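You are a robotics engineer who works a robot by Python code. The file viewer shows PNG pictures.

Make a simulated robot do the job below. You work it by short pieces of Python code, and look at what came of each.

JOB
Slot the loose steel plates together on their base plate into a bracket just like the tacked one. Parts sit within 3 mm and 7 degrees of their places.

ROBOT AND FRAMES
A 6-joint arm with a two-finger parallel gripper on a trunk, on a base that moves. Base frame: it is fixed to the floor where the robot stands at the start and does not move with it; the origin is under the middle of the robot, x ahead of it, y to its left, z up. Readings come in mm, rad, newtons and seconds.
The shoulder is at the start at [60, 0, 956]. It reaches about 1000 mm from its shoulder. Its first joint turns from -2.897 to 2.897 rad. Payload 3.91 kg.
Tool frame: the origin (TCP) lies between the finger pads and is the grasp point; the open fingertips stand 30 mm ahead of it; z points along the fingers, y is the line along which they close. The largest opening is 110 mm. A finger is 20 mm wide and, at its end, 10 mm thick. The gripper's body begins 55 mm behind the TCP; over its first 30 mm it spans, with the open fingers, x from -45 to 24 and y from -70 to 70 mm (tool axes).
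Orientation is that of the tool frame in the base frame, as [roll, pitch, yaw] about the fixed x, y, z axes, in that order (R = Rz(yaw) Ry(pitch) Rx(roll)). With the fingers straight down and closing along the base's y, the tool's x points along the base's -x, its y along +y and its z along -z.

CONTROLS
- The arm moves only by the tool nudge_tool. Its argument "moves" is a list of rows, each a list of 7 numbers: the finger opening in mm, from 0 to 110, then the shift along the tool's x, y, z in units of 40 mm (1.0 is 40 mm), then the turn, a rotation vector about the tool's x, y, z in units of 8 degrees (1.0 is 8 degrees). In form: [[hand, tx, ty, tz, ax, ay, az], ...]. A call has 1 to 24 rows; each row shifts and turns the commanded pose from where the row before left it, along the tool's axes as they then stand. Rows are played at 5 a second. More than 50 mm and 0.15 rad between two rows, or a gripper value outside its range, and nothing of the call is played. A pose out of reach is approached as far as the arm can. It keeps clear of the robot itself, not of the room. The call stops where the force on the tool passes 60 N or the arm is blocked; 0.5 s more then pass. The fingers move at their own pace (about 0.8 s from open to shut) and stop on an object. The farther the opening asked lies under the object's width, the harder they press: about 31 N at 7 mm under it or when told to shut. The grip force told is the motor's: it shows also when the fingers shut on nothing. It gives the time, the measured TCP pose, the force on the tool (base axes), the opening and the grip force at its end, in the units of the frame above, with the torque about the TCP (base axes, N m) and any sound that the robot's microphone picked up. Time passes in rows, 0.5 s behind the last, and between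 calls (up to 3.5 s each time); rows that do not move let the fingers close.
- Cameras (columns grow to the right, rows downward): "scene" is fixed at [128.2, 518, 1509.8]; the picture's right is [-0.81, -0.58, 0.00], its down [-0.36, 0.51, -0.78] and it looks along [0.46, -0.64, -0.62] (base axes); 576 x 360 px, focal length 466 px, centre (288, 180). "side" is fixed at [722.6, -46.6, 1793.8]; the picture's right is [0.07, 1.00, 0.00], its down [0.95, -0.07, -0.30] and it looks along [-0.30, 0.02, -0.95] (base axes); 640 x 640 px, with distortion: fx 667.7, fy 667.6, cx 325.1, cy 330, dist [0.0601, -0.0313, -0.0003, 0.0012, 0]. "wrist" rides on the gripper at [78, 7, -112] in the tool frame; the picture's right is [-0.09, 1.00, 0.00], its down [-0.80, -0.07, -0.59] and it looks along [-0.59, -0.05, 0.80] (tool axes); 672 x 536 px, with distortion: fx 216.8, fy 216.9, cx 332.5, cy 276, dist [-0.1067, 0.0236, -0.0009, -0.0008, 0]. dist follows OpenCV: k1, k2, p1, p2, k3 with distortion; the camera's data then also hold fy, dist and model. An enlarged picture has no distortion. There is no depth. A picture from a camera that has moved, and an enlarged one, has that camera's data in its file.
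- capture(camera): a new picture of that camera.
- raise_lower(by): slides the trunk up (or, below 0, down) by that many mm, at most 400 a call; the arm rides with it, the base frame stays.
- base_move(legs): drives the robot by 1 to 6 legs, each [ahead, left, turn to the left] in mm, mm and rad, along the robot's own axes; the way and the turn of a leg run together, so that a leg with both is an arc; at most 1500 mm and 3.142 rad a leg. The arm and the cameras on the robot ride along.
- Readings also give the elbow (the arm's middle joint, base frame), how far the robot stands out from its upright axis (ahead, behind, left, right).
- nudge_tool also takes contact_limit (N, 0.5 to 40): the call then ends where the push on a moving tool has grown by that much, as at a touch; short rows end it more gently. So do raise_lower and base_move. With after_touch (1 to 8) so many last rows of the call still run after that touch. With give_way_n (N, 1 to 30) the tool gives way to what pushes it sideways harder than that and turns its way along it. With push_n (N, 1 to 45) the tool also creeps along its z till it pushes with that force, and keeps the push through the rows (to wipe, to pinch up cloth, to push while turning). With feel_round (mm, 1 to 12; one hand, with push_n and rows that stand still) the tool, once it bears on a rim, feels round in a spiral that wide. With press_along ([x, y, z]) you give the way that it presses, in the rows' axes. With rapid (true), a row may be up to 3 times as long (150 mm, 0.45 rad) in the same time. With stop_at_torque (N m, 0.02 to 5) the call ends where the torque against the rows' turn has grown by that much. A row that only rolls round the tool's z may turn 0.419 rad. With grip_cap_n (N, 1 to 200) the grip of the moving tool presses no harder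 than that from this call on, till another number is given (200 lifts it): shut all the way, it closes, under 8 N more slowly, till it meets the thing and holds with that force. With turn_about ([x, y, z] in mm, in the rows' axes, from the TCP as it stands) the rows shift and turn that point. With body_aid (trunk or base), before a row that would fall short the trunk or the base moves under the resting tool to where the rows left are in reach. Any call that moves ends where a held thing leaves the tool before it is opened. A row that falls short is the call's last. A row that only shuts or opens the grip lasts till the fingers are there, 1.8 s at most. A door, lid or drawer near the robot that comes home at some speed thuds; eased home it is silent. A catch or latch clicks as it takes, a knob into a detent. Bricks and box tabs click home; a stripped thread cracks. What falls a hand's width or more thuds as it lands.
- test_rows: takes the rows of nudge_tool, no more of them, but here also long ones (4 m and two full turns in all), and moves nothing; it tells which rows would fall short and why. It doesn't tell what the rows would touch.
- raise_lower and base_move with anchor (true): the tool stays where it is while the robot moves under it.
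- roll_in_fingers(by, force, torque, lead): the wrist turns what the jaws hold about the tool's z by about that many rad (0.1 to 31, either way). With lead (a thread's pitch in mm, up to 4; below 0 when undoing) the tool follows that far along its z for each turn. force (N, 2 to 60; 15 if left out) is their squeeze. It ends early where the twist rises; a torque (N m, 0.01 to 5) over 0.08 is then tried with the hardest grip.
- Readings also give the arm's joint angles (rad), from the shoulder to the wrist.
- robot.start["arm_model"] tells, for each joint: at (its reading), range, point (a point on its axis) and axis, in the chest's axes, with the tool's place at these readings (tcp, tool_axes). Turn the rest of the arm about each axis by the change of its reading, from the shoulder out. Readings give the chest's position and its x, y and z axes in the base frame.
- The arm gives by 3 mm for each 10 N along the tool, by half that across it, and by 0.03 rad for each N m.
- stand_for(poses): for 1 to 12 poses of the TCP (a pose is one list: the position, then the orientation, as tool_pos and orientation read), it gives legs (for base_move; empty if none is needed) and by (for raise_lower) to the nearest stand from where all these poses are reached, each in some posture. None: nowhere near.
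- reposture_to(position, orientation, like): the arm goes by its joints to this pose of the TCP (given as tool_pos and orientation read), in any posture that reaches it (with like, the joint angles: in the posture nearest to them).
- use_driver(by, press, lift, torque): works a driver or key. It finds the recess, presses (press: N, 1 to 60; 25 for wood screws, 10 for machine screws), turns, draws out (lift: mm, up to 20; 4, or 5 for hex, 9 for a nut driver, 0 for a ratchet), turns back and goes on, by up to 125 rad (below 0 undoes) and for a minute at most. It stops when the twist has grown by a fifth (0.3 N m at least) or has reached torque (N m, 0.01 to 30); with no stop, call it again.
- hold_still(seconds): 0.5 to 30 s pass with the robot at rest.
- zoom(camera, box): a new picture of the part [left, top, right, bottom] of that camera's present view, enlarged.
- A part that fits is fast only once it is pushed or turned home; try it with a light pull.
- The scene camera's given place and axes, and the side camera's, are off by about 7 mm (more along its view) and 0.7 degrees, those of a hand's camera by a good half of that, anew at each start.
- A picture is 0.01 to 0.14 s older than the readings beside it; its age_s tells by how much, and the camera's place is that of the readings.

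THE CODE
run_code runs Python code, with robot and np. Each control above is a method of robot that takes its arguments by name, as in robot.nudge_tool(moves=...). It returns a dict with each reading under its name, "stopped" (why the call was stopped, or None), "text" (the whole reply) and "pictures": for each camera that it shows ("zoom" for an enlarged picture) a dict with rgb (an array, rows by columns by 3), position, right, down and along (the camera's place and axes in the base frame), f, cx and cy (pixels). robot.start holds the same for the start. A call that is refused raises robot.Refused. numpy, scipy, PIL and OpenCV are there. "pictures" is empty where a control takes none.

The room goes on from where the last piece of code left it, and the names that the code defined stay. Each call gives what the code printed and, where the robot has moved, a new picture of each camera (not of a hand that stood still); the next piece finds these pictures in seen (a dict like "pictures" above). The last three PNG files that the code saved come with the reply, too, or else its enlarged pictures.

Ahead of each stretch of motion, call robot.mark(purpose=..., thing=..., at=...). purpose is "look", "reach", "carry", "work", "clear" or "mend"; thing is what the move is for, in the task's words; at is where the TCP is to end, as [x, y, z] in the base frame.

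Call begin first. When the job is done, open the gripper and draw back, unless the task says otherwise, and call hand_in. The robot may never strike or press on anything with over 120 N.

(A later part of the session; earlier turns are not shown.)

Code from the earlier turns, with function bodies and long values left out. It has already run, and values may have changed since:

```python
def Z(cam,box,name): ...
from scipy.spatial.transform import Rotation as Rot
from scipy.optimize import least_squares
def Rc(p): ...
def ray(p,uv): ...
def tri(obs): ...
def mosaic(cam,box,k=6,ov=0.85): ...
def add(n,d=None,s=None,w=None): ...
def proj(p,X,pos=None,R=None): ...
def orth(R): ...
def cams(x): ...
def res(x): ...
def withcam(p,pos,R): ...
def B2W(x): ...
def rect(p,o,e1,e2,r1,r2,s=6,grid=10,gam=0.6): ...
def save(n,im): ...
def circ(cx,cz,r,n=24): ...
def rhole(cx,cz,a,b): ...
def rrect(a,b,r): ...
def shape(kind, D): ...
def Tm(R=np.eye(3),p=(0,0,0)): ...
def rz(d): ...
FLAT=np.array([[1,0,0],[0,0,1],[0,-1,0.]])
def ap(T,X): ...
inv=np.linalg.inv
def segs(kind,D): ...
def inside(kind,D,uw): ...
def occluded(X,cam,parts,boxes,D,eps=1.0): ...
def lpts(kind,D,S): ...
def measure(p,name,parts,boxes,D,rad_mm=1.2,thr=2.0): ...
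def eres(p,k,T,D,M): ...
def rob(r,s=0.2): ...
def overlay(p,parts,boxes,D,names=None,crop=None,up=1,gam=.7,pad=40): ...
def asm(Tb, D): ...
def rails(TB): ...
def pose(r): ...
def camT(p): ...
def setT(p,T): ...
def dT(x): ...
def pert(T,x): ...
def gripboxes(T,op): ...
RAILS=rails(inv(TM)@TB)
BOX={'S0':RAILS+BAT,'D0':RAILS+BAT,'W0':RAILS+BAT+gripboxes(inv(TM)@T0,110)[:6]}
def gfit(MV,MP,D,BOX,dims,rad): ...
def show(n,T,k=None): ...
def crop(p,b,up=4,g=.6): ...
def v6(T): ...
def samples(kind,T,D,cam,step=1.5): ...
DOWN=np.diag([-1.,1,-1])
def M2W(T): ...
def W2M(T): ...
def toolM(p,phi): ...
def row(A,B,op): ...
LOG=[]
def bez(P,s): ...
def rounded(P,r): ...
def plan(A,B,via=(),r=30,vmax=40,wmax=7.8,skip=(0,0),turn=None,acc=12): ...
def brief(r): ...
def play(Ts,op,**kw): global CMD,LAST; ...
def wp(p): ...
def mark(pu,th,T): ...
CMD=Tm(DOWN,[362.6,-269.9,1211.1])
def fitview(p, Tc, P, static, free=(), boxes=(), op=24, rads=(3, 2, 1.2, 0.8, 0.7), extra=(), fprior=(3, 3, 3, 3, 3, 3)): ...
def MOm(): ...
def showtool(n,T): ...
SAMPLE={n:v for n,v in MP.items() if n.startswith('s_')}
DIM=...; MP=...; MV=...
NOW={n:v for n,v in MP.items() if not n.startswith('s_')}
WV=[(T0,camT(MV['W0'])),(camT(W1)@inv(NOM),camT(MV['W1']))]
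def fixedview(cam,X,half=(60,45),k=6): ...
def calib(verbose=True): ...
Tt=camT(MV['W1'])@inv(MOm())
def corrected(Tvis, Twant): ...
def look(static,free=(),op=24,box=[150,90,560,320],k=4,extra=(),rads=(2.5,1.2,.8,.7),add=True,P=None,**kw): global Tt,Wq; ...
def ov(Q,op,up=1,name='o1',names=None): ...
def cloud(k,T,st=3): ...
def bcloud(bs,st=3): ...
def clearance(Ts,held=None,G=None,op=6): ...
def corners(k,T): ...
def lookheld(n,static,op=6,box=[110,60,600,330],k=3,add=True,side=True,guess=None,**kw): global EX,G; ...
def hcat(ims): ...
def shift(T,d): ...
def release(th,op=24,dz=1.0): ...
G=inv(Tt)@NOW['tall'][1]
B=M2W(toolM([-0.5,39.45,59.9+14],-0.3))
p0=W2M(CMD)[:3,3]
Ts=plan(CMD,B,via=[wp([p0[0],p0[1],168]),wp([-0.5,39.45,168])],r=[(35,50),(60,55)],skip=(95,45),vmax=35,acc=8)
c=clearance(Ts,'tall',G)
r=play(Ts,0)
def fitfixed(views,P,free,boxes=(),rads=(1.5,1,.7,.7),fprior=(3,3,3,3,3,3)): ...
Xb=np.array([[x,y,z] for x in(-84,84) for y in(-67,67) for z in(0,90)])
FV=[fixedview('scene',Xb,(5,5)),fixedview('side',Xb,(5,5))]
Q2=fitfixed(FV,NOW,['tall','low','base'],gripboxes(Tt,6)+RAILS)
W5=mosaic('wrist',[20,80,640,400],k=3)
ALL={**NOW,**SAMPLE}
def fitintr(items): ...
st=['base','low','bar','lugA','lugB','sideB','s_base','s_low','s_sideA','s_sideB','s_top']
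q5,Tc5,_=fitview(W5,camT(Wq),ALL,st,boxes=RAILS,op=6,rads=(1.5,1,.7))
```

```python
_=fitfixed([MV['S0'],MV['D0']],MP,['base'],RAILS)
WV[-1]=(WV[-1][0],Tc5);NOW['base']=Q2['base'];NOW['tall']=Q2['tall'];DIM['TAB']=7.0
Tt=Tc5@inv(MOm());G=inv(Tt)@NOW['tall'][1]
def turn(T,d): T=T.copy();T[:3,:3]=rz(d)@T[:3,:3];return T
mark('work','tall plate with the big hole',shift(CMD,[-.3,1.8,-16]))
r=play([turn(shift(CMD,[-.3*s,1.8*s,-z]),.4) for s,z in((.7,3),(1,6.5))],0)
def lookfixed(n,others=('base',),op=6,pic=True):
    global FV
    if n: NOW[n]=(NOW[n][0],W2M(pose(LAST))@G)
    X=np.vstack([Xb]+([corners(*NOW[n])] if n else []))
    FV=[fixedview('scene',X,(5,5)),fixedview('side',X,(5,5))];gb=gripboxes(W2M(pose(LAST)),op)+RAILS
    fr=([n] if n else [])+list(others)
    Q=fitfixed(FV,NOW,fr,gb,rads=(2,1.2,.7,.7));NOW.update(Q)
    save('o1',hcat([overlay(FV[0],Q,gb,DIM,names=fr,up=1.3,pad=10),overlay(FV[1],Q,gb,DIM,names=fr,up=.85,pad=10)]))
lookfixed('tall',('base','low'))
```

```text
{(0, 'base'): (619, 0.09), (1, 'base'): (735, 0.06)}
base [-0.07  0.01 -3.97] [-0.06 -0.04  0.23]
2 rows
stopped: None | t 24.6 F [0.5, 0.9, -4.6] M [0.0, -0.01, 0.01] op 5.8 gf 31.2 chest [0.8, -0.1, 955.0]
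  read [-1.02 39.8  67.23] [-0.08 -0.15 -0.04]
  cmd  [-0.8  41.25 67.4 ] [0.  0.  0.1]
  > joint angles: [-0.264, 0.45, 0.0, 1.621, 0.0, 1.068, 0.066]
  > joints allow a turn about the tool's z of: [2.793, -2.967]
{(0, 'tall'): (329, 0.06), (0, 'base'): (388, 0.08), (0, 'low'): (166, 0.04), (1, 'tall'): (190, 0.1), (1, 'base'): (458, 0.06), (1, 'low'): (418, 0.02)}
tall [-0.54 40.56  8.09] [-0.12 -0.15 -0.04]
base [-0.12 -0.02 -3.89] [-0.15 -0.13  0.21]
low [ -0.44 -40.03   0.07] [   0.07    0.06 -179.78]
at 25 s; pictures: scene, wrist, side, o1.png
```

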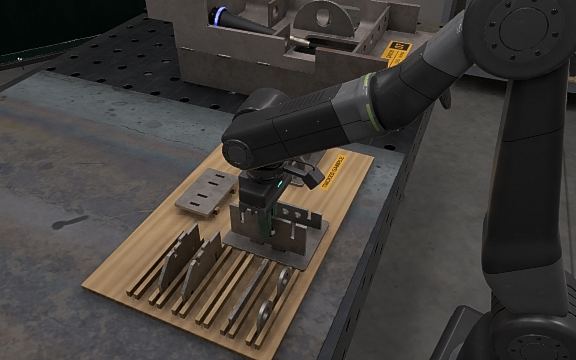

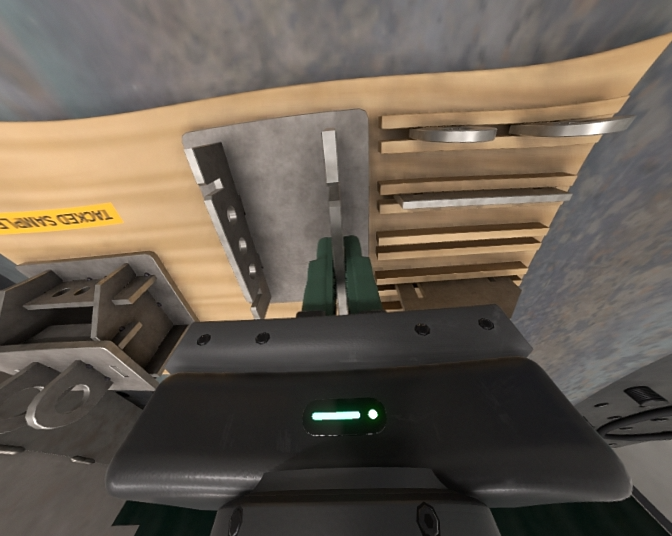

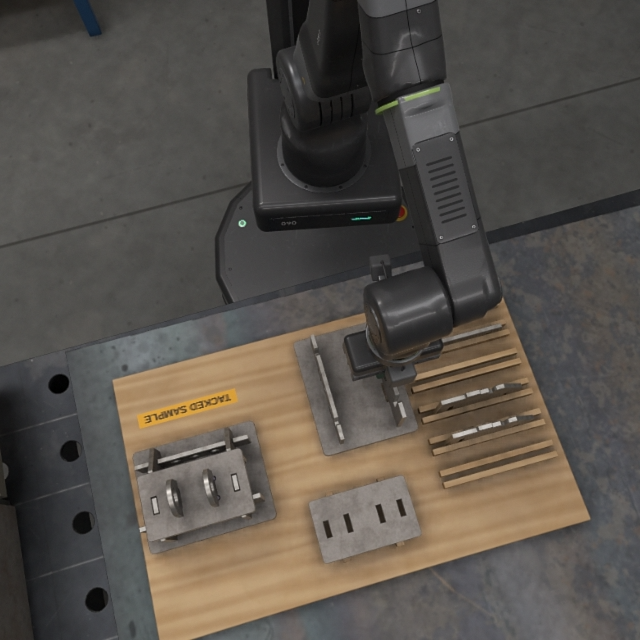

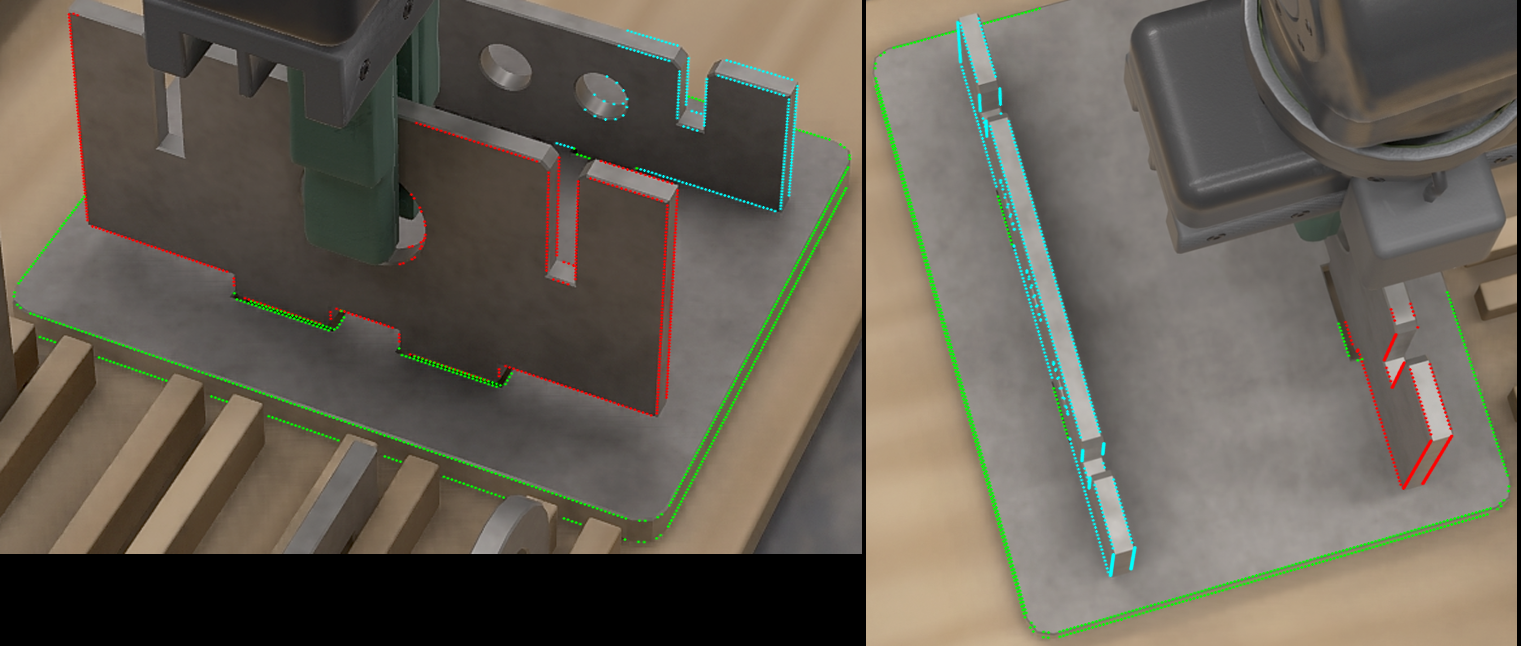

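```python
C=CMD.copy()
r=play([shift(C,[.25,-1.25,-z]) for z in(.1,.3,.7,1.5,3,5.5,8,9.3)],0,contact_limit=10)
lookfixed('tall',('base','low'))
```

```text
8 rows
stopped: None | t 26.5 F [-0.8, 1.8, -1.1] M [0.01, 0.28, 0.03] op 5.8 gf 30.4 chest [0.6, -0.0, 955.1]
  read [ 0.28 39.23 59.21] [-0.01 -0.04  0.08]
  cmd  [-0.55 40.   58.1 ] [0.  0.  0.1]
  > joint angles: [-0.26, 0.466, 0.0, 1.627, 0.002, 1.051, 0.061]
  > joints allow a turn about the tool's z of: [2.967, -2.967]
{(0, 'tall'): (286, 0.04), (0, 'base'): (376, 0.06), (0, 'low'): (163, 0.04), (1, 'tall'): (180, 0.12), (1, 'base'): (452, 0.06), (1, 'low'): (419, 0.02)}
tall [-0.23 39.26  0.05] [ 0.09  0.01 -0.01]
base [-0.12 -0.02 -3.9 ] [-0.16 -0.13  0.21]
low [ -0.44 -40.03   0.07] [   0.07    0.07 -179.79]
at 27 s; pictures: scene, wrist, side, o1.png
```

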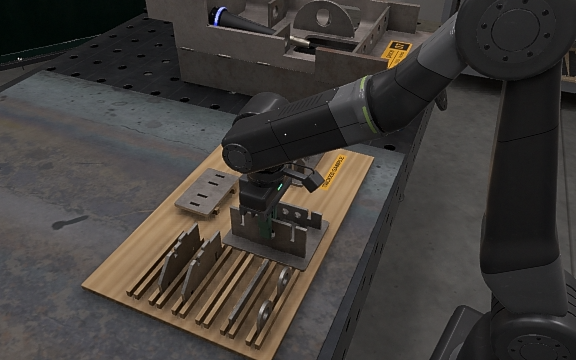

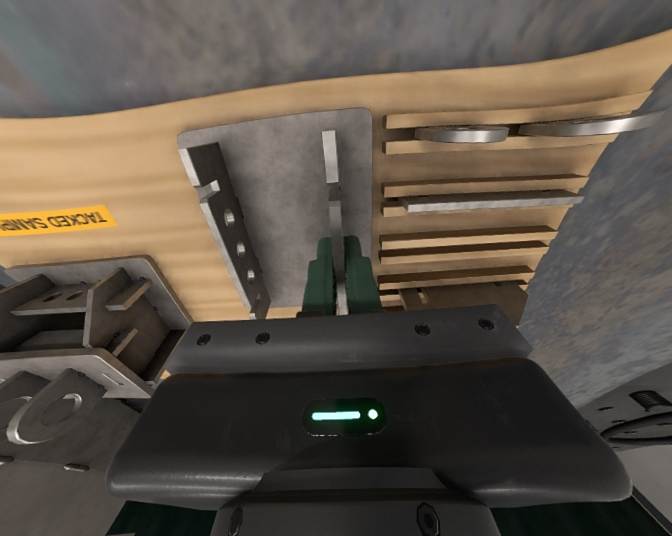

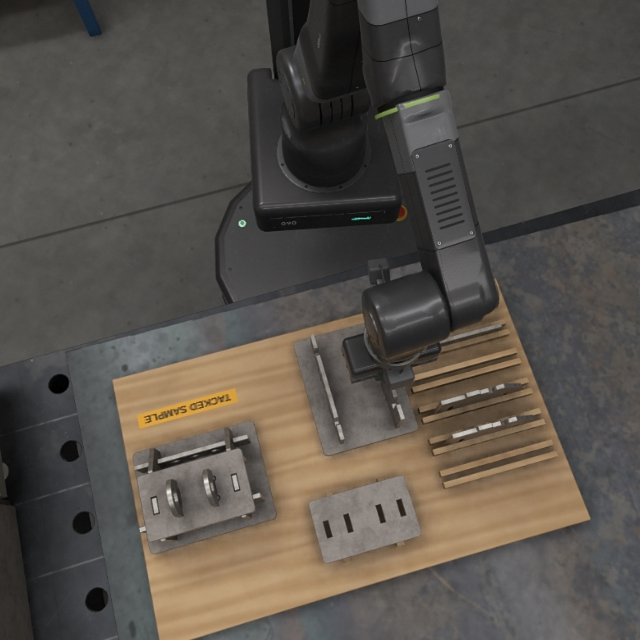

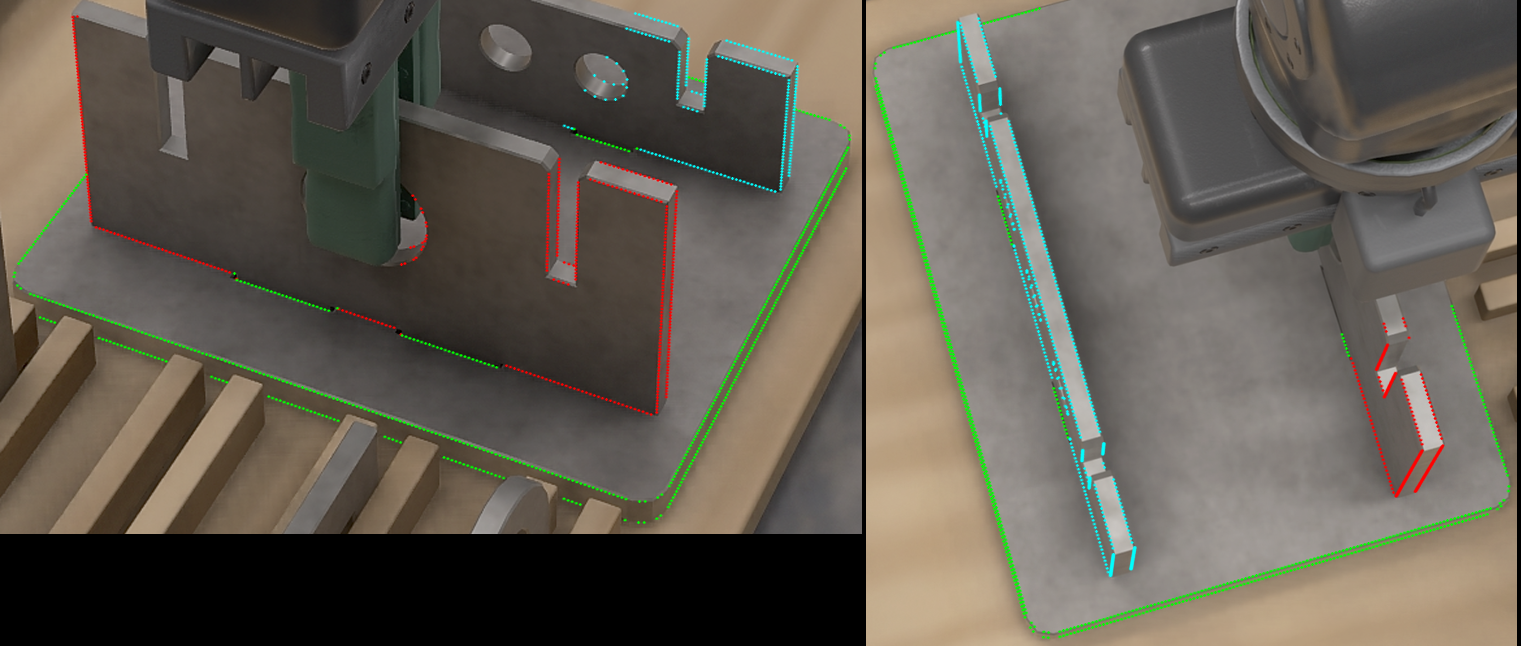

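```python
A_,B_,_=segs('side',DIM);cr=A_[:,0]*B_[:,1]-B_[:,0]*A_[:,1];uc=((A_[:,0]+B_[:,0])*cr).sum()/(3*cr.sum());print('cog',uc)
TW,MOUNT,SC=calib(True)
r=release('tall plate with the big hole')
def reach(th,p,phi,zt,op=24,rr=[(40,45),(45,36)],skip=(50,60),minc=5.5,op0=None):
    p0=W2M(CMD)[:3,3];B=M2W(toolM(p,phi))
    Ts=plan(CMD,B,via=[wp([p0[0],p0[1],zt]),wp([p[0],p[1],zt])],r=rr,skip=skip,vmax=38,wmax=8.2,acc=8)
    c=clearance(Ts,op=op);assert min(x[3] for x in c)>minc
    mark('reach',th,B);return play(Ts,op)
r=reach('first side plate',[110.5,154+uc,50],-90.2,135)
```

```text
cog -3.7264762351368272
w 0 [-0.506 -0.423  0.694 -0.038  0.078 -0.124]
w 1 [ 0.43   0.484 -1.028  0.136  0.127  0.129]
w 2 [-0.533  0.136  0.079 -0.225 -0.355 -0.112]
w 3 [ 0.551  0.175 -0.268  0.188  0.195 -0.101]
w 4 [-0.393  0.151  1.016  0.08   0.1    0.06 ]
w 5 [ 0.047 -0.366 -0.016 -0.209 -0.162  0.043]
fs [0.707 1.596]
fs [-0.376  0.329]
fs [-0.479  0.15 ]
x [ 1.974 -1.053 -7.878  0.063 -0.02   0.468 -5.052 -2.526  4.287 -0.53   0.096 -0.311  0.905  0.805 -0.151 -0.275] 
sd [0.218 0.204 0.575 0.047 0.049 0.104 0.167 0.321 0.482 0.068 0.088 0.097 0.096 0.111 0.489 0.095]
3 rows
stopped: None | t 27.2 F [0.0, -0.5, -0.4] M [-0.01, -0.02, 0.03] op 23.9 gf 0.0 chest [1.8, 0.8, 956.5]
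  read [-1.61 39.84 58.38] [0.   0.25 0.07]
  cmd  [-0.55 39.93 59.07] [ 0.01 -0.    0.1 ]
  > mean force: [0.09, -0.44, 0.02]
  > joint angles: [-0.262, 0.466, 0.0, 1.628, 0.0, 1.049, 0.063]
  > joints allow a turn about the tool's z of: [2.967, -2.967]
((-1, 40, 66), 0, None, 8.2)
((-1, 40, 81), 0, None, 8.3)
((0, 40, 104), 0, None, 8.5)
((4, 45, 120), -7, None, 20.1)
((13, 53, 130), -14, None, 29.7)
((23, 64, 134), -22, None, 34.0)
((35, 75, 135), -30, None, 35.2)
((46, 86, 135), -38, None, 39.1)
((57, 97, 135), -46, None, 35.8)
((68, 108, 135), -54, None, 35.5)
((79, 119, 135), -62, None, 35.5)
((90, 130, 134), -70, None, 33.8)
((101, 140, 128), -78, None, 28.3)
((108, 148, 116), -86, None, 18.0)
((110, 150, 95), -90, None, 8.9)
((111, 150, 72), -90, None, 7.4)
((111, 150, 57), -90, None, 7.4)
((111, 150, 50), -90, None, 7.5)
18 rows
stopped: None | t 31.3 F [0.0, 0.1, 0.2] M [0.01, 0.02, 0.02] op 23.9 gf 0.1 chest [2.2, 1.2, 956.5]
  read [110.79 148.96  49.96] [  0.13  -0.15 -90.06]
  cmd  [110.5  150.27  50.  ] [  0.    0.  -90.2]
  > joint angles: [-0.449, 0.698, 0.0, 1.276, -0.002, 1.164, 1.822]
  > joints allow a turn about the tool's z of: [1.047, -4.712]
at 31 s; pictures: scene, wrist, side
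```

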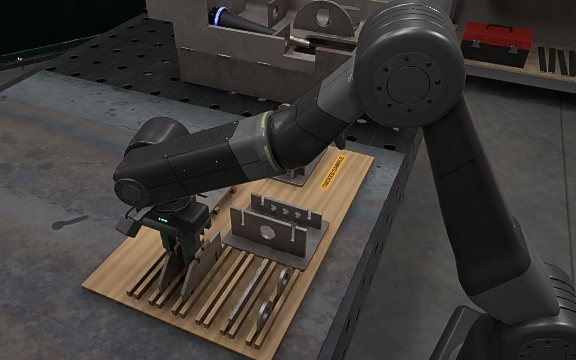

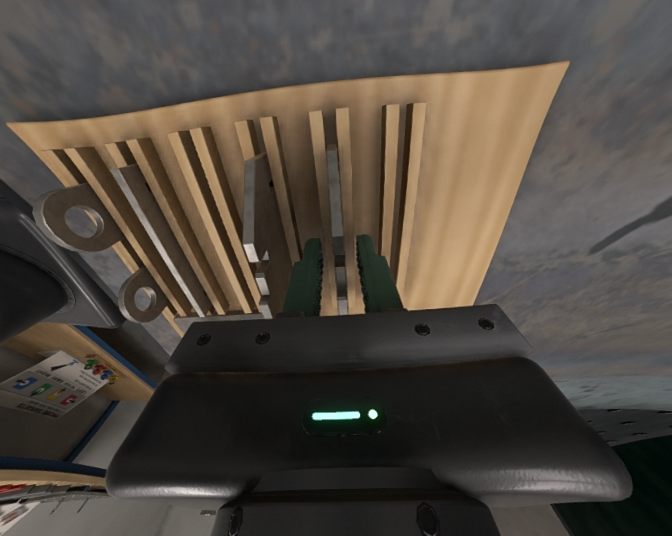

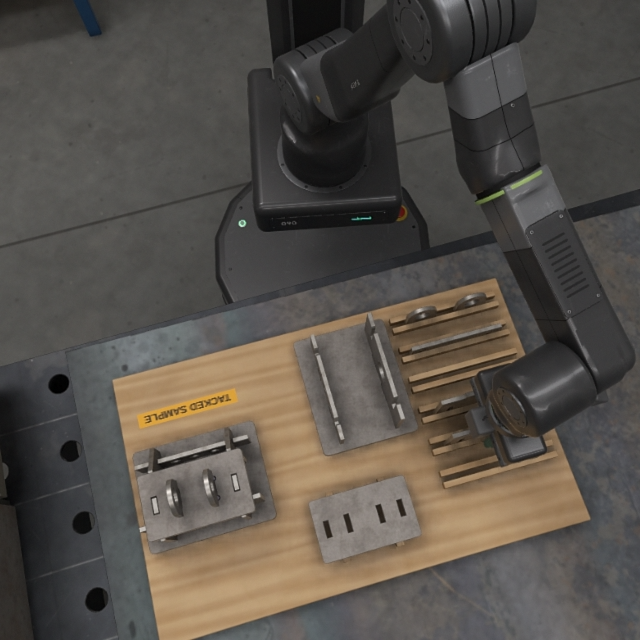

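```python
lookfixed(None,('base','low','tall'),op=24)
Q=look(['sideA','sideB','bar','lugA','lugB'],box=[20,90,440,330],k=3)
```

```text
{(0, 'base'): (414, 0.07), (0, 'low'): (444, 0.04), (0, 'tall'): (515, 0.05), (1, 'base'): (595, 0.05), (1, 'low'): (421, 0.02), (1, 'tall'): (477, 0.03)}
base [-0.15 -0.03 -3.97] [-0.09 -0.04  0.21]
low [ -0.46 -40.02  -0.03] [   0.04   -0.01 -179.78]
tall [-0.25 39.24 -0.02] [-0.   -0.01  0.03]
{('w', 'sideA'): (141, 0.06), ('w', 'sideB'): (158, 0.12), ('w', 'bar'): (196, 0.1), ('w', 'lugA'): (92, 0.3), ('w', 'lugB'): (105, 0.25)}
vis  [110.25 149.08  49.56] [ -0.    -0.05 -90.04]
read [111.47 148.45  48.71] [  0.08  -0.14 -89.96]
cmd  [110.5  150.27  50.  ] [  0.    0.  -90.2]
at 31 s; pictures: o1.png
```

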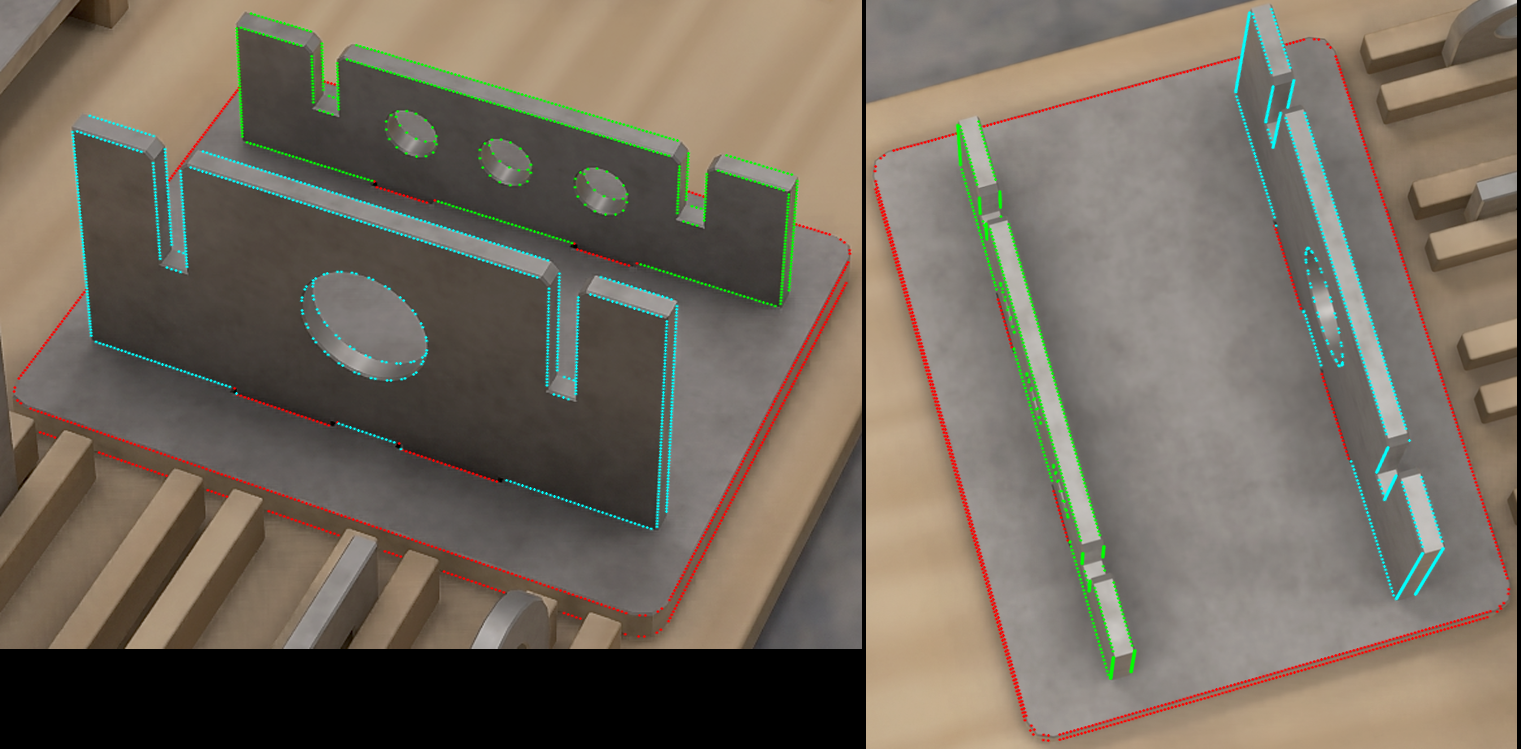

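```python
def sidetarget(s):
    def notch(n):
        c=[ap(NOW[n][1],[k*DIM['NX'],0,20]) for k in(-1,1)];return max(c,key=lambda p:s*p[0])
    a,b=notch('tall'),notch('low');d=b-a;m=(a+b)/2
    return Tm(rz(np.degrees(np.arctan2(d[1],d[0]))),[m[0],m[1],0])
def phi_of(T): return Rot.from_matrix(T[:3,:3]@DOWN).as_euler('xyz',degrees=True)[2]
def carry_side(n,s,th,sgn):
    global G,TGT
    r=play([CMD]*3,0);assert 4<r['opening']<8 and r['grasp_force']>20
    G=inv(Tt)@NOW[n][1];G[1,3]=-.1
    TGT=sidetarget(s);show('target',TGT);E=TGT@inv(G);showtool('tool',E)
    p0=W2M(CMD)[:3,3];e=E[:3,3]
    B=M2W(toolM(e+[0,0,69.3+6],phi_of(E)+.15*sgn))
    L=shift(CMD,[0,0,98]);T1=plan(CMD,L,vmax=30,acc=8)
    T2=plan(L,B,via=[wp([e[0],e[1],p0[2]+104])],r=[(40,18)],skip=(0,8),turn=180*sgn,wmax=8.2,acc=10)
    c=clearance(T1+T2,n,G);assert min(x[2] for x in c[2:-2])>10 and len(T2)<=24
    mark('carry',th,M2W(E));r=play(T1,0);assert r['contact_force'][2]<-2 and not r['stopped']
    return play(T2,0)
r=carry_side('sideA',1,'first side plate',1)
```

```text
3 rows
stopped: None | t 32.4 F [0.4, -0.5, -0.7] M [-0.05, -0.02, 0.07] op 6.1 gf 31.3 chest [2.2, 1.2, 956.5]
  read [110.96 148.83  50.16] [  0.07  -0.21 -89.95]
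  cmd  [110.5  150.27  50.  ] [  0.    0.  -90.2]
  > mean force: [0.04, -0.14, -0.08]
  > joint angles: [-0.449, 0.7, 0.0, 1.274, -0.002, 1.166, 1.822]
  > joints allow a turn about the tool's z of: [1.047, -4.712]
target [49.09 -0.27  0.  ] [  0.     0.   -90.15]
tool [49.05  4.67 58.1 ] [ 0.04 -0.05 89.82]
((110, 150, 56), -90, 0.1, 16.4)
((111, 150, 68), -90, 5.1, 16.4)
((111, 150, 87), -90, 24.2, 19.4)
((111, 150, 111), -90, 38.2, 28.6)
((111, 150, 130), -90, 38.4, 40.1)
((111, 150, 142), -90, 41.3, 50.1)
((110, 150, 148), -90, 43.7, 55.0)
((108, 145, 148), -84, 41.7, 54.0)
((105, 138, 148), -76, 36.6, 52.3)
((103, 132, 149), -68, 31.2, 51.4)
((100, 125, 149), -60, 26.3, 50.8)
((97, 119, 149), -52, 22.7, 51.3)
((95, 112, 150), -44, 22.7, 53.0)
((92, 106, 150), -36, 23.0, 54.0)
((89, 99, 150), -28, 25.2, 54.1)
((86, 93, 150), -20, 31.0, 54.7)
((84, 86, 151), -13, 31.3, 56.8)
((81, 80, 151), -5, 33.2, 55.6)
((78, 73, 151), 3, 34.3, 53.2)
((75, 67, 151), 11, 25.9, 51.7)
((73, 60, 152), 19, 24.4, 51.4)
((70, 54, 152), 27, 24.6, 51.7)
((67, 48, 152), 35, 24.8, 51.9)
((64, 41, 153), 43, 25.1, 52.2)
((62, 35, 153), 51, 25.2, 52.3)
((59, 28, 152), 58, 24.9, 52.0)
((56, 22, 151), 66, 24.1, 51.3)
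((53, 15, 150), 75, 22.3, 49.8)
((51, 9, 146), 82, 19.0, 48.2)
((49, 5, 141), 90, 13.6, 45.2)
((49, 5, 133), 90, 6.5, 39.0)
7 rows
stopped: None | t 34.1 F [-0.9, -0.2, -3.2] M [0.0, -0.02, 0.0] op 6.1 gf 31.2 chest [2.3, 1.3, 956.5]
  read [111.02 151.   146.98] [  0.13  -0.15 -90.12]
  cmd  [110.5  150.27 148.  ] [  0.    0.  -90.2]
  > joint angles: [-0.45, 0.606, 0.0, 1.131, -0.003, 1.401, 1.826]
  > joints allow a turn about the tool's z of: [1.047, -4.712]
24 rows
stopped: None | t 39.5 F [0.5, -0.9, -2.6] M [0.05, 0.02, 0.01] op 6.1 gf 31.1 chest [2.2, 0.7, 956.5]
  read [ 48.56   2.21 133.71] [ 0.11  0.09 90.08]
  cmd  [ 49.05   4.67 133.4 ] [ 0.    0.   89.97]
  > joint angles: [-0.18, 0.485, 0.0, 1.358, 0.0, 1.3, -1.592]
  > joints allow a turn about the tool's z of: [4.538, -1.396]
at 40 s; pictures: scene, wrist, side
```

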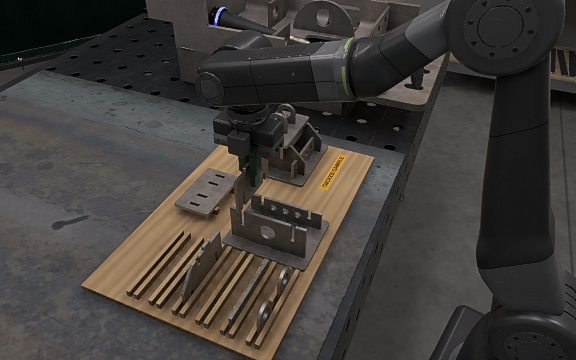

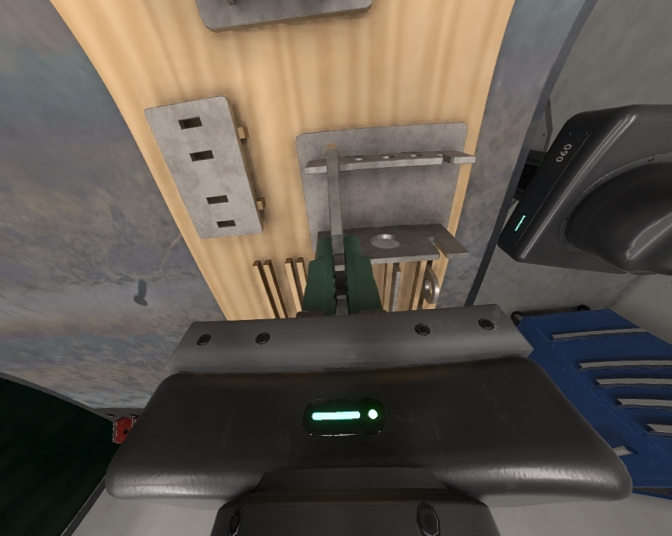

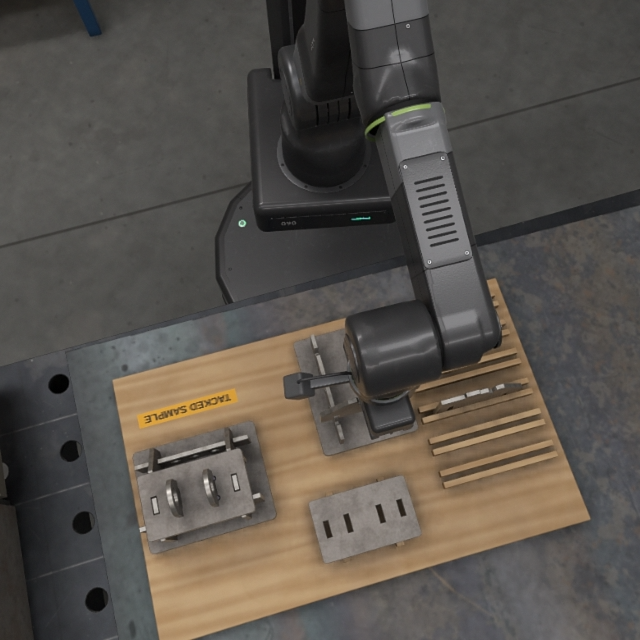

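```python
lookfixed('sideA',('low','tall'));show('target',TGT)
Q=look(['base','low','tall','sideB','bar','lugA','top'],['sideA'],op=6,box=[60,80,600,330],k=3,extra=FV,rads=(1.5,1,.7));ov(Q,6,.7,'o2')
```

```text
{(0, 'sideA'): (275, 0.08), (0, 'low'): (428, 0.05), (0, 'tall'): (501, 0.05), (1, 'sideA'): (2, 0.01)}
sideA [48.93 -3.03 75.94] [  0.11  -0.41 -90.03]
low [ -0.32 -40.29  -0.37] [  -0.1     0.03 -179.73]
tall [-0.32 39.32  0.1 ] [-0.03  0.01  0.01]
target [49.09 -0.27  0.  ] [  0.     0.   -90.15]
{('w', 'base'): (413, 0.19), ('w', 'low'): (358, 0.16), ('w', 'tall'): (282, 0.18), ('w', 'bar'): (68, 0.38), ('w', 'lugA'): (69, 0.22), ('w', 'top'): (522, 0.13), ('w', 'sideA'): (122, 0.1), (0, 'sideA'): (279, 0.09), (1, 'sideA'): (2, 0.78)}
vis  [ 49.36   2.17 134.03] [ 0.2  -0.27 90.21]
read [ 48.67   1.72 134.  ] [ 0.09  0.1  90.16]
cmd  [ 49.05   4.67 133.4 ] [ 0.    0.   89.97]
sideA [49.35 -3.87 75.01] [ -0.04  -0.39 -90.04]
at 40 s; pictures: o1.png, o2.png
```

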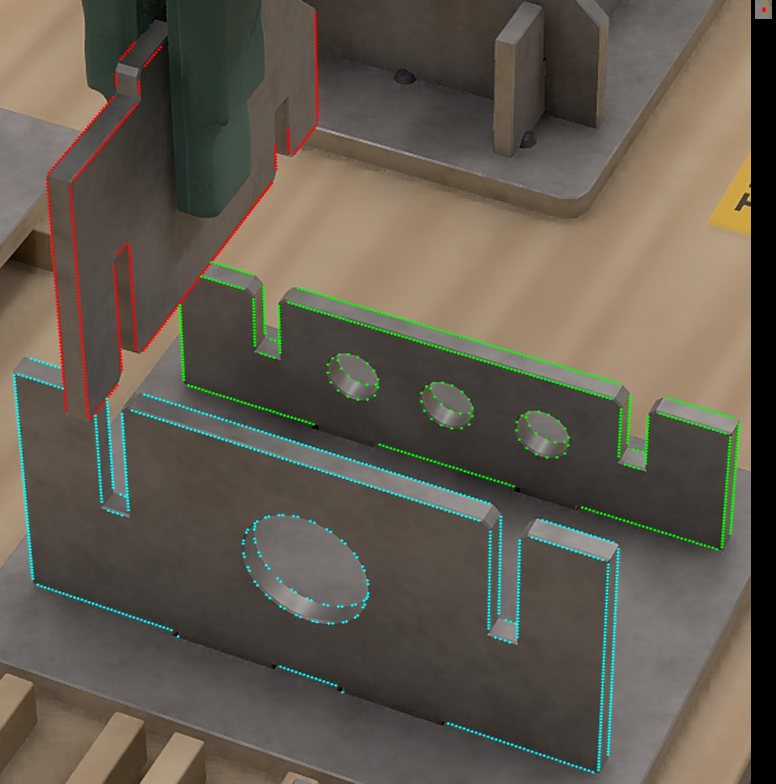

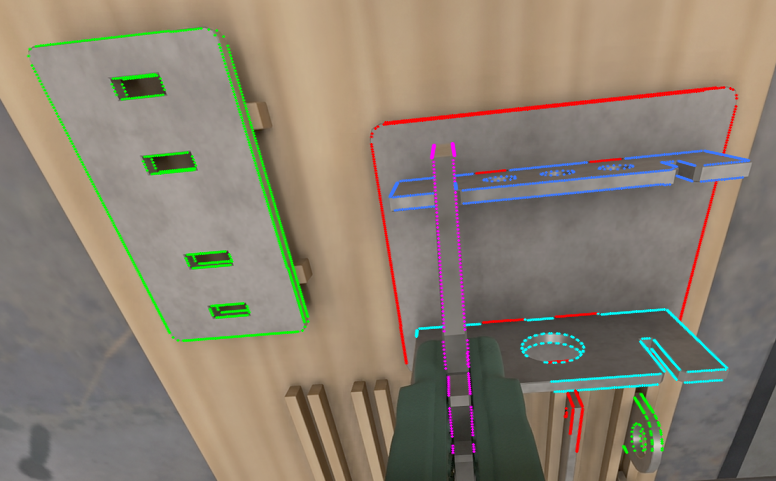

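```python
def gripboxes(T,op):
    h=op/2
    return [(T,[-11,h,-60],[11,h+12,31]),(T,[-11,-h-12,-60],[11,-h,31]),(T,[-12,h,-60],[12,h+20,8]),(T,[-12,-h-20,-60],[12,-h,8]),
       (T,[-26,-72,-115],[26,72,-53]),(T,[-47,-21,-112],[0,21,-50]),(T,[-15,-h-24,-100],[15,h+24,-47]),(T,[-52,-55,-270],[52,55,-110]),(T,[0,-16,-150],[104,24,-100])]
def mk(p,e): return Tm(Rot.from_euler('xyz',e,degrees=True).as_matrix(),p)
NOW['low']=('low',mk([-.46,-40.02,-.03],[.04,-.01,-179.78]));NOW['tall']=('tall',mk([-.25,39.24,-.02],[0,-.01,.03]))
NOW['base']=('base',Tm(rz(.21)@FLAT,[-.12,-.02,-4]))
WV.pop();NOW['sideA']=Q['sideA']
Q=fitfixed(FV,NOW,['sideA'],gripboxes(Tt,6));NOW.update(Q)
save('o1',overlay(FV[1],Q,gripboxes(Tt,6),DIM,names=['sideA','low','tall'],up=1.3,pad=60))
Q=look(['base','low','tall','top'],['sideA'],op=6,box=[130,80,500,300],k=5,extra=FV,rads=(1.5,1,.7))
print(G[:3,3],(inv(Tt)@Q['sideA'][1])[:3,3])
for c,l in LOG: print(l['time'],(W2M(pose(l))[:3,3]-W2M(c)[:3,3]).round(1),l['chest position'],l['robot x, y, heading'])
```

```text
{(0, 'sideA'): (292, 0.07), (1, 'sideA'): (99, 0.16)}
sideA [48.78 -2.69 76.09] [  0.07  -0.31 -89.98]
{('w', 'base'): (411, 0.07), ('w', 'low'): (360, 0.03), ('w', 'tall'): (288, 0.07), ('w', 'top'): (523, 0.09), ('w', 'sideA'): (129, 0.09), (0, 'sideA'): (287, 0.11), (1, 'sideA'): (112, 0.16)}
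vis  [ 48.93   2.76 133.96] [ 0.09 -0.08 90.16]
read [ 48.67   1.72 134.  ] [ 0.09  0.1  90.16]
cmd  [ 49.05   4.67 133.4 ] [ 0.    0.   89.97]
sideA [48.8  -2.83 75.95] [ -0.07  -0.39 -89.94]
[ 4.992 -0.1   58.1  ] [ 5.678  0.058 57.995]
4.3 [-1.5  0.3 -1.1] [1.9, 0.9, 956.5] [-1.8, -1.1, -0.001]
6.0 [-0.2 -0.6  0.3] [2.1, 0.9, 956.5] [-1.8, -1.1, -0.001]
6.6 [ 1.3 -0.6 -0.4] [2.1, 0.9, 956.5] [-1.8, -1.1, -0.001]
10.7 [1.5 0.2 0.5] [0.5, 1.0, 956.5] [-1.8, -1.1, -0.001]
12.1 [ 1.3 -0.9  1.3] [0.2, 1.2, 956.7] [-1.8, -1.1, -0.001]
13.4 [ 0.9 -1.2  0. ] [0.3, 1.0, 956.5] [-1.8, -1.1, -0.001]
18.3 [-0.5  0.5 -1.4] [1.1, 0.4, 955.0] [-1.8, -1.1, -0.001]
19.7 [-0.1  0.6 -1.3] [1.2, 0.4, 955.0] [-1.8, -1.1, -0.001]
23.8 [ 0.3 -0.5  0.6] [0.8, -0.1, 955.0] [-1.8, -1.1, -0.001]
24.6 [-0.2 -1.4 -0.2] [0.8, -0.1, 955.0] [-1.8, -1.1, -0.001]
26.5 [ 0.8 -0.8  1.1] [0.6, -0.0, 955.1] [-1.8, -1.1, -0.001]
27.2 [-1.1 -0.1 -0.7] [1.8, 0.8, 956.5] [-1.8, -1.1, -0.001]
31.3 [ 0.3 -1.3 -0. ] [2.2, 1.2, 956.5] [-1.8, -1.1, -0.001]
32.4 [ 0.5 -1.4  0.2] [2.2, 1.2, 956.5] [-1.8, -1.1, -0.001]
34.1 [ 0.5  0.7 -1. ] [2.3, 1.3, 956.5] [-1.8, -1.1, -0.001]
39.5 [-0.5 -2.5  0.3] [2.2, 0.7, 956.5] [-1.8, -1.1, -0.001]
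at 40 s; pictures: o1.png
```

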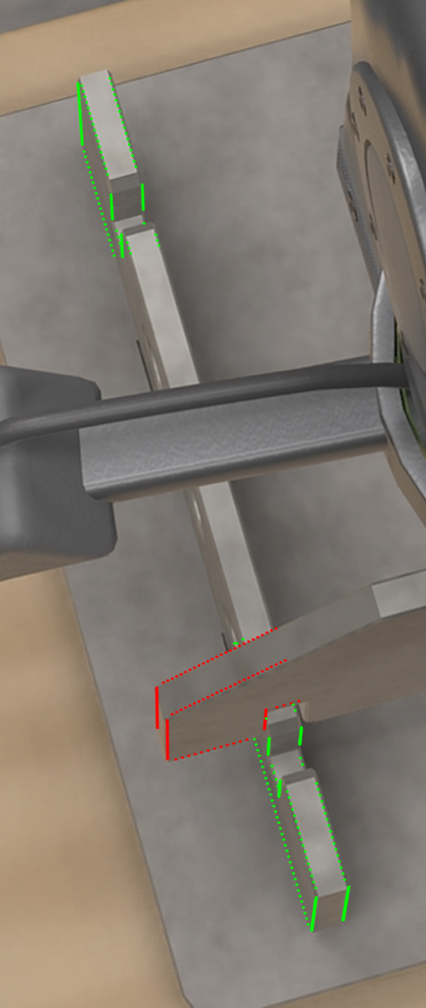

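```python
G=inv(Tt)@Q['sideA'][1];C=CMD.copy()
mark('work','first side plate',shift(C,[.2,1.4,-76]))
r=play([shift(C,[.2,1.4,-z]) for z in(2,6,11,16,21,26,31,36)],0,contact_limit=8)
lookfixed('sideA',());show('target',TGT)
```

```text
8 rows
stopped: None | t 41.5 F [0.0, -0.1, -3.3] M [0.02, 0.01, -0.04] op 6.1 gf 31.2 chest [2.3, 0.7, 956.5]
  read [49.39  4.35 97.93] [ 0.11  0.09 90.08]
  cmd  [49.25  6.07 97.4 ] [ 0.    0.   89.97]
  > joint angles: [-0.183, 0.522, 0.0, 1.412, 0.0, 1.208, -1.587]
  > joints allow a turn about the tool's z of: [4.538, -1.396]
{(0, 'sideA'): (245, 0.08), (1, 'sideA'): (113, 0.16)}
sideA [49.56 -1.34 40.67] [  0.04  -0.2  -90.02]
target [49.09 -0.27  0.  ] [  0.     0.   -90.15]
at 42 s; pictures: scene, wrist, side, o1.png
```

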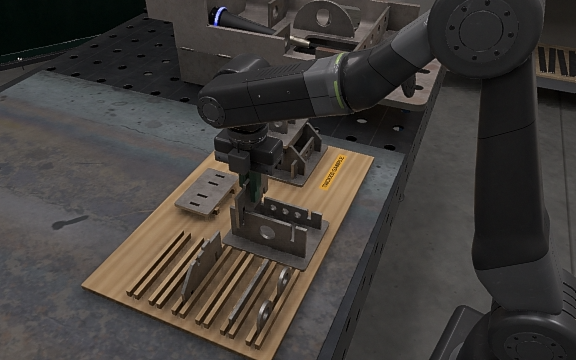

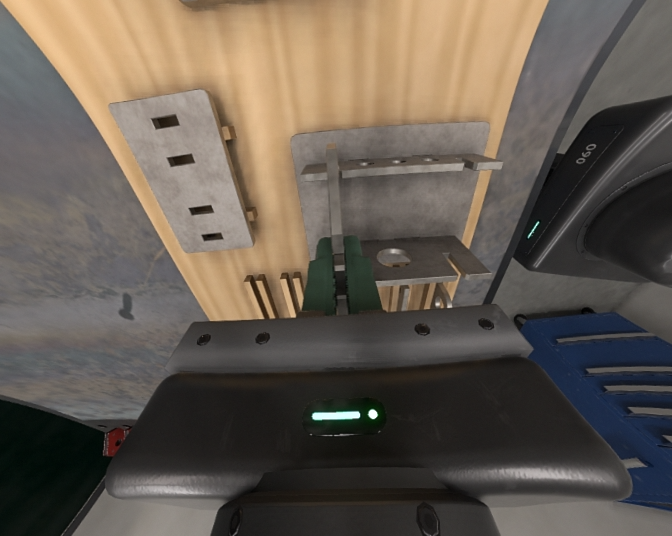

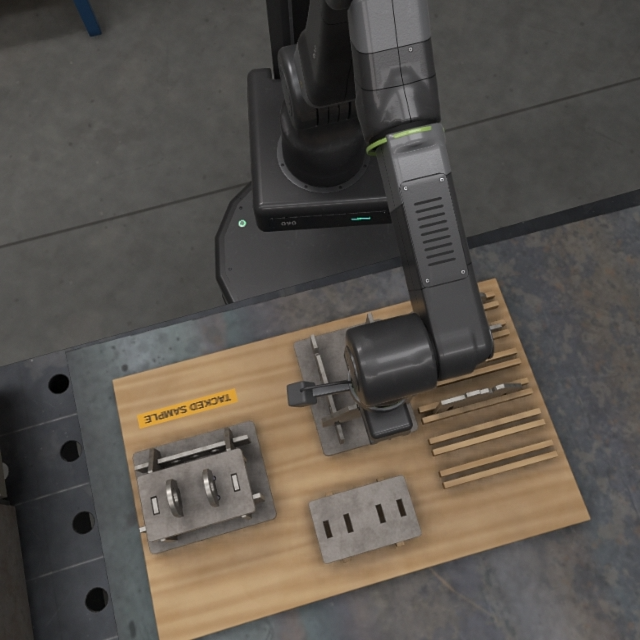

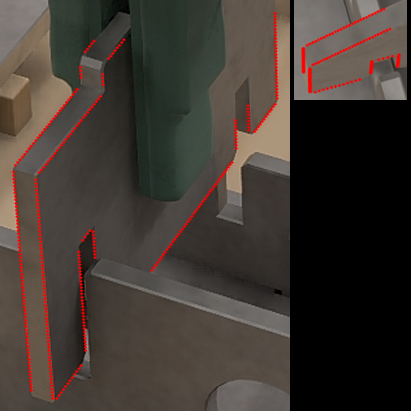

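```python
C=CMD.copy()
r=play([shift(C,[-.35,.9,-z]) for z in(.7,2.5,5,8,12,16,20,24,28,33,37,40,41.8)],0,contact_limit=10)
lookfixed('sideA',());show('target',TGT)
```

```text
13 rows
stopped: None | t 44.3 F [0.1, 1.0, 1.2] M [0.25, 0.03, 0.04] op 6.1 gf 30.9 chest [2.1, 0.8, 956.6]
  read [49.05  5.2  57.2 ] [ 0.11 -0.02 90.08]
  cmd  [48.9   6.97 55.6 ] [ 0.    0.   89.97]
  > joint angles: [-0.183, 0.572, 0.0, 1.466, 0.002, 1.105, -1.588]
  > joints allow a turn about the tool's z of: [4.538, -1.396]
{(0, 'sideA'): (168, 0.12), (1, 'sideA'): (94, 0.2)}
sideA [49.4  -0.74  1.01] [  0.11  -0.79 -90.06]
target [49.09 -0.27  0.  ] [  0.     0.   -90.15]
at 44 s; pictures: scene, wrist, side, o1.png
```

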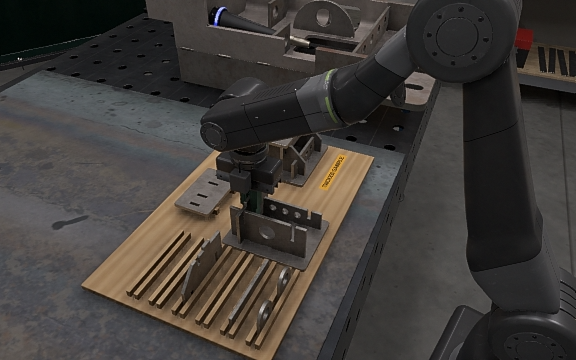

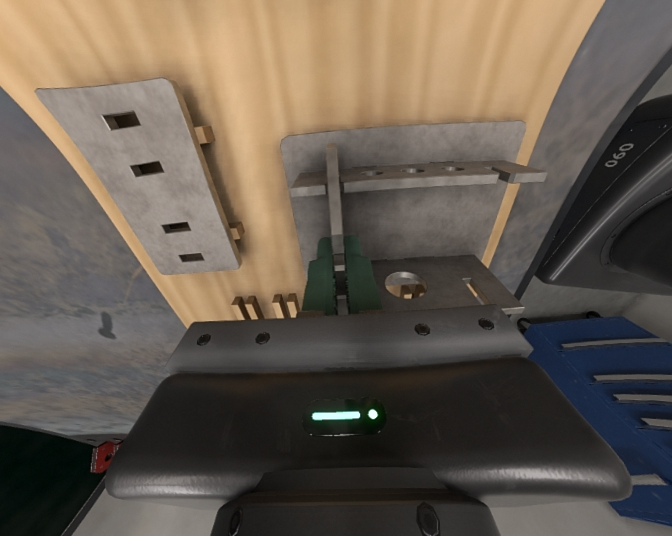

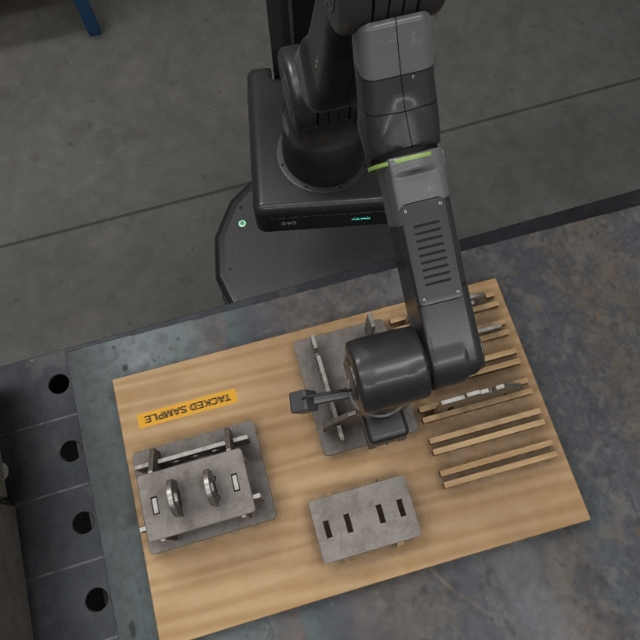

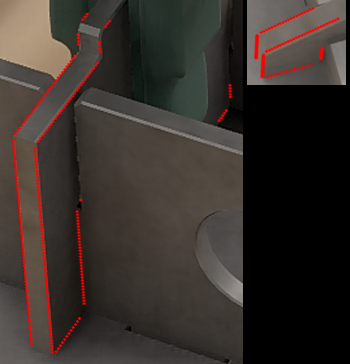

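```python
r=release('first side plate')
r=reach('second side plate',[66.0,154+uc+.5,50],90,135)
```

```text
3 rows
stopped: None | t 45.1 F [0.9, 0.2, -0.7] M [0.02, 0.02, 0.02] op 23.9 gf 0.1 chest [2.1, 0.7, 956.5]
  read [50.08  5.8  57.59] [ 0.11 -0.02 90.08]
  cmd  [48.9   6.97 56.6 ] [ 0.    0.   89.97]
  > mean force: [-0.11, -0.29, 0.54]
  > joint angles: [-0.183, 0.574, 0.0, 1.463, 0.002, 1.107, -1.587]
  > joints allow a turn about the tool's z of: [4.538, -1.396]
((49, 7, 63), 90, None, 8.6)
((49, 7, 77), 90, None, 8.6)
((49, 7, 98), 90, None, 8.7)
((50, 17, 124), 90, None, 16.7)
((54, 48, 135), 90, None, 28.3)
((58, 82, 135), 90, None, 36.0)
((62, 117, 134), 90, None, 34.9)
((65, 146, 119), 90, None, 20.6)
((66, 151, 91), 90, None, 8.9)
((66, 151, 70), 90, None, 8.9)
((66, 151, 56), 90, None, 8.9)
((66, 151, 50), 90, None, 9.0)
12 rows
stopped: None | t 47.9 F [-0.8, -0.4, -0.4] M [0.01, -0.03, -0.02] op 23.9 gf 0.1 chest [2.0, 1.2, 956.5]
  read [ 66.4  149.39  50.17] [ 0.11 -0.02 90.08]
  cmd  [ 66.   150.77  50.  ] [ 0.  0. 90.]
  > joint angles: [-0.469, 0.614, 0.0, 1.419, 0.002, 1.11, -1.3]
  > joints allow a turn about the tool's z of: [4.189, -1.571]
at 48 s; pictures: scene, wrist, side
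```

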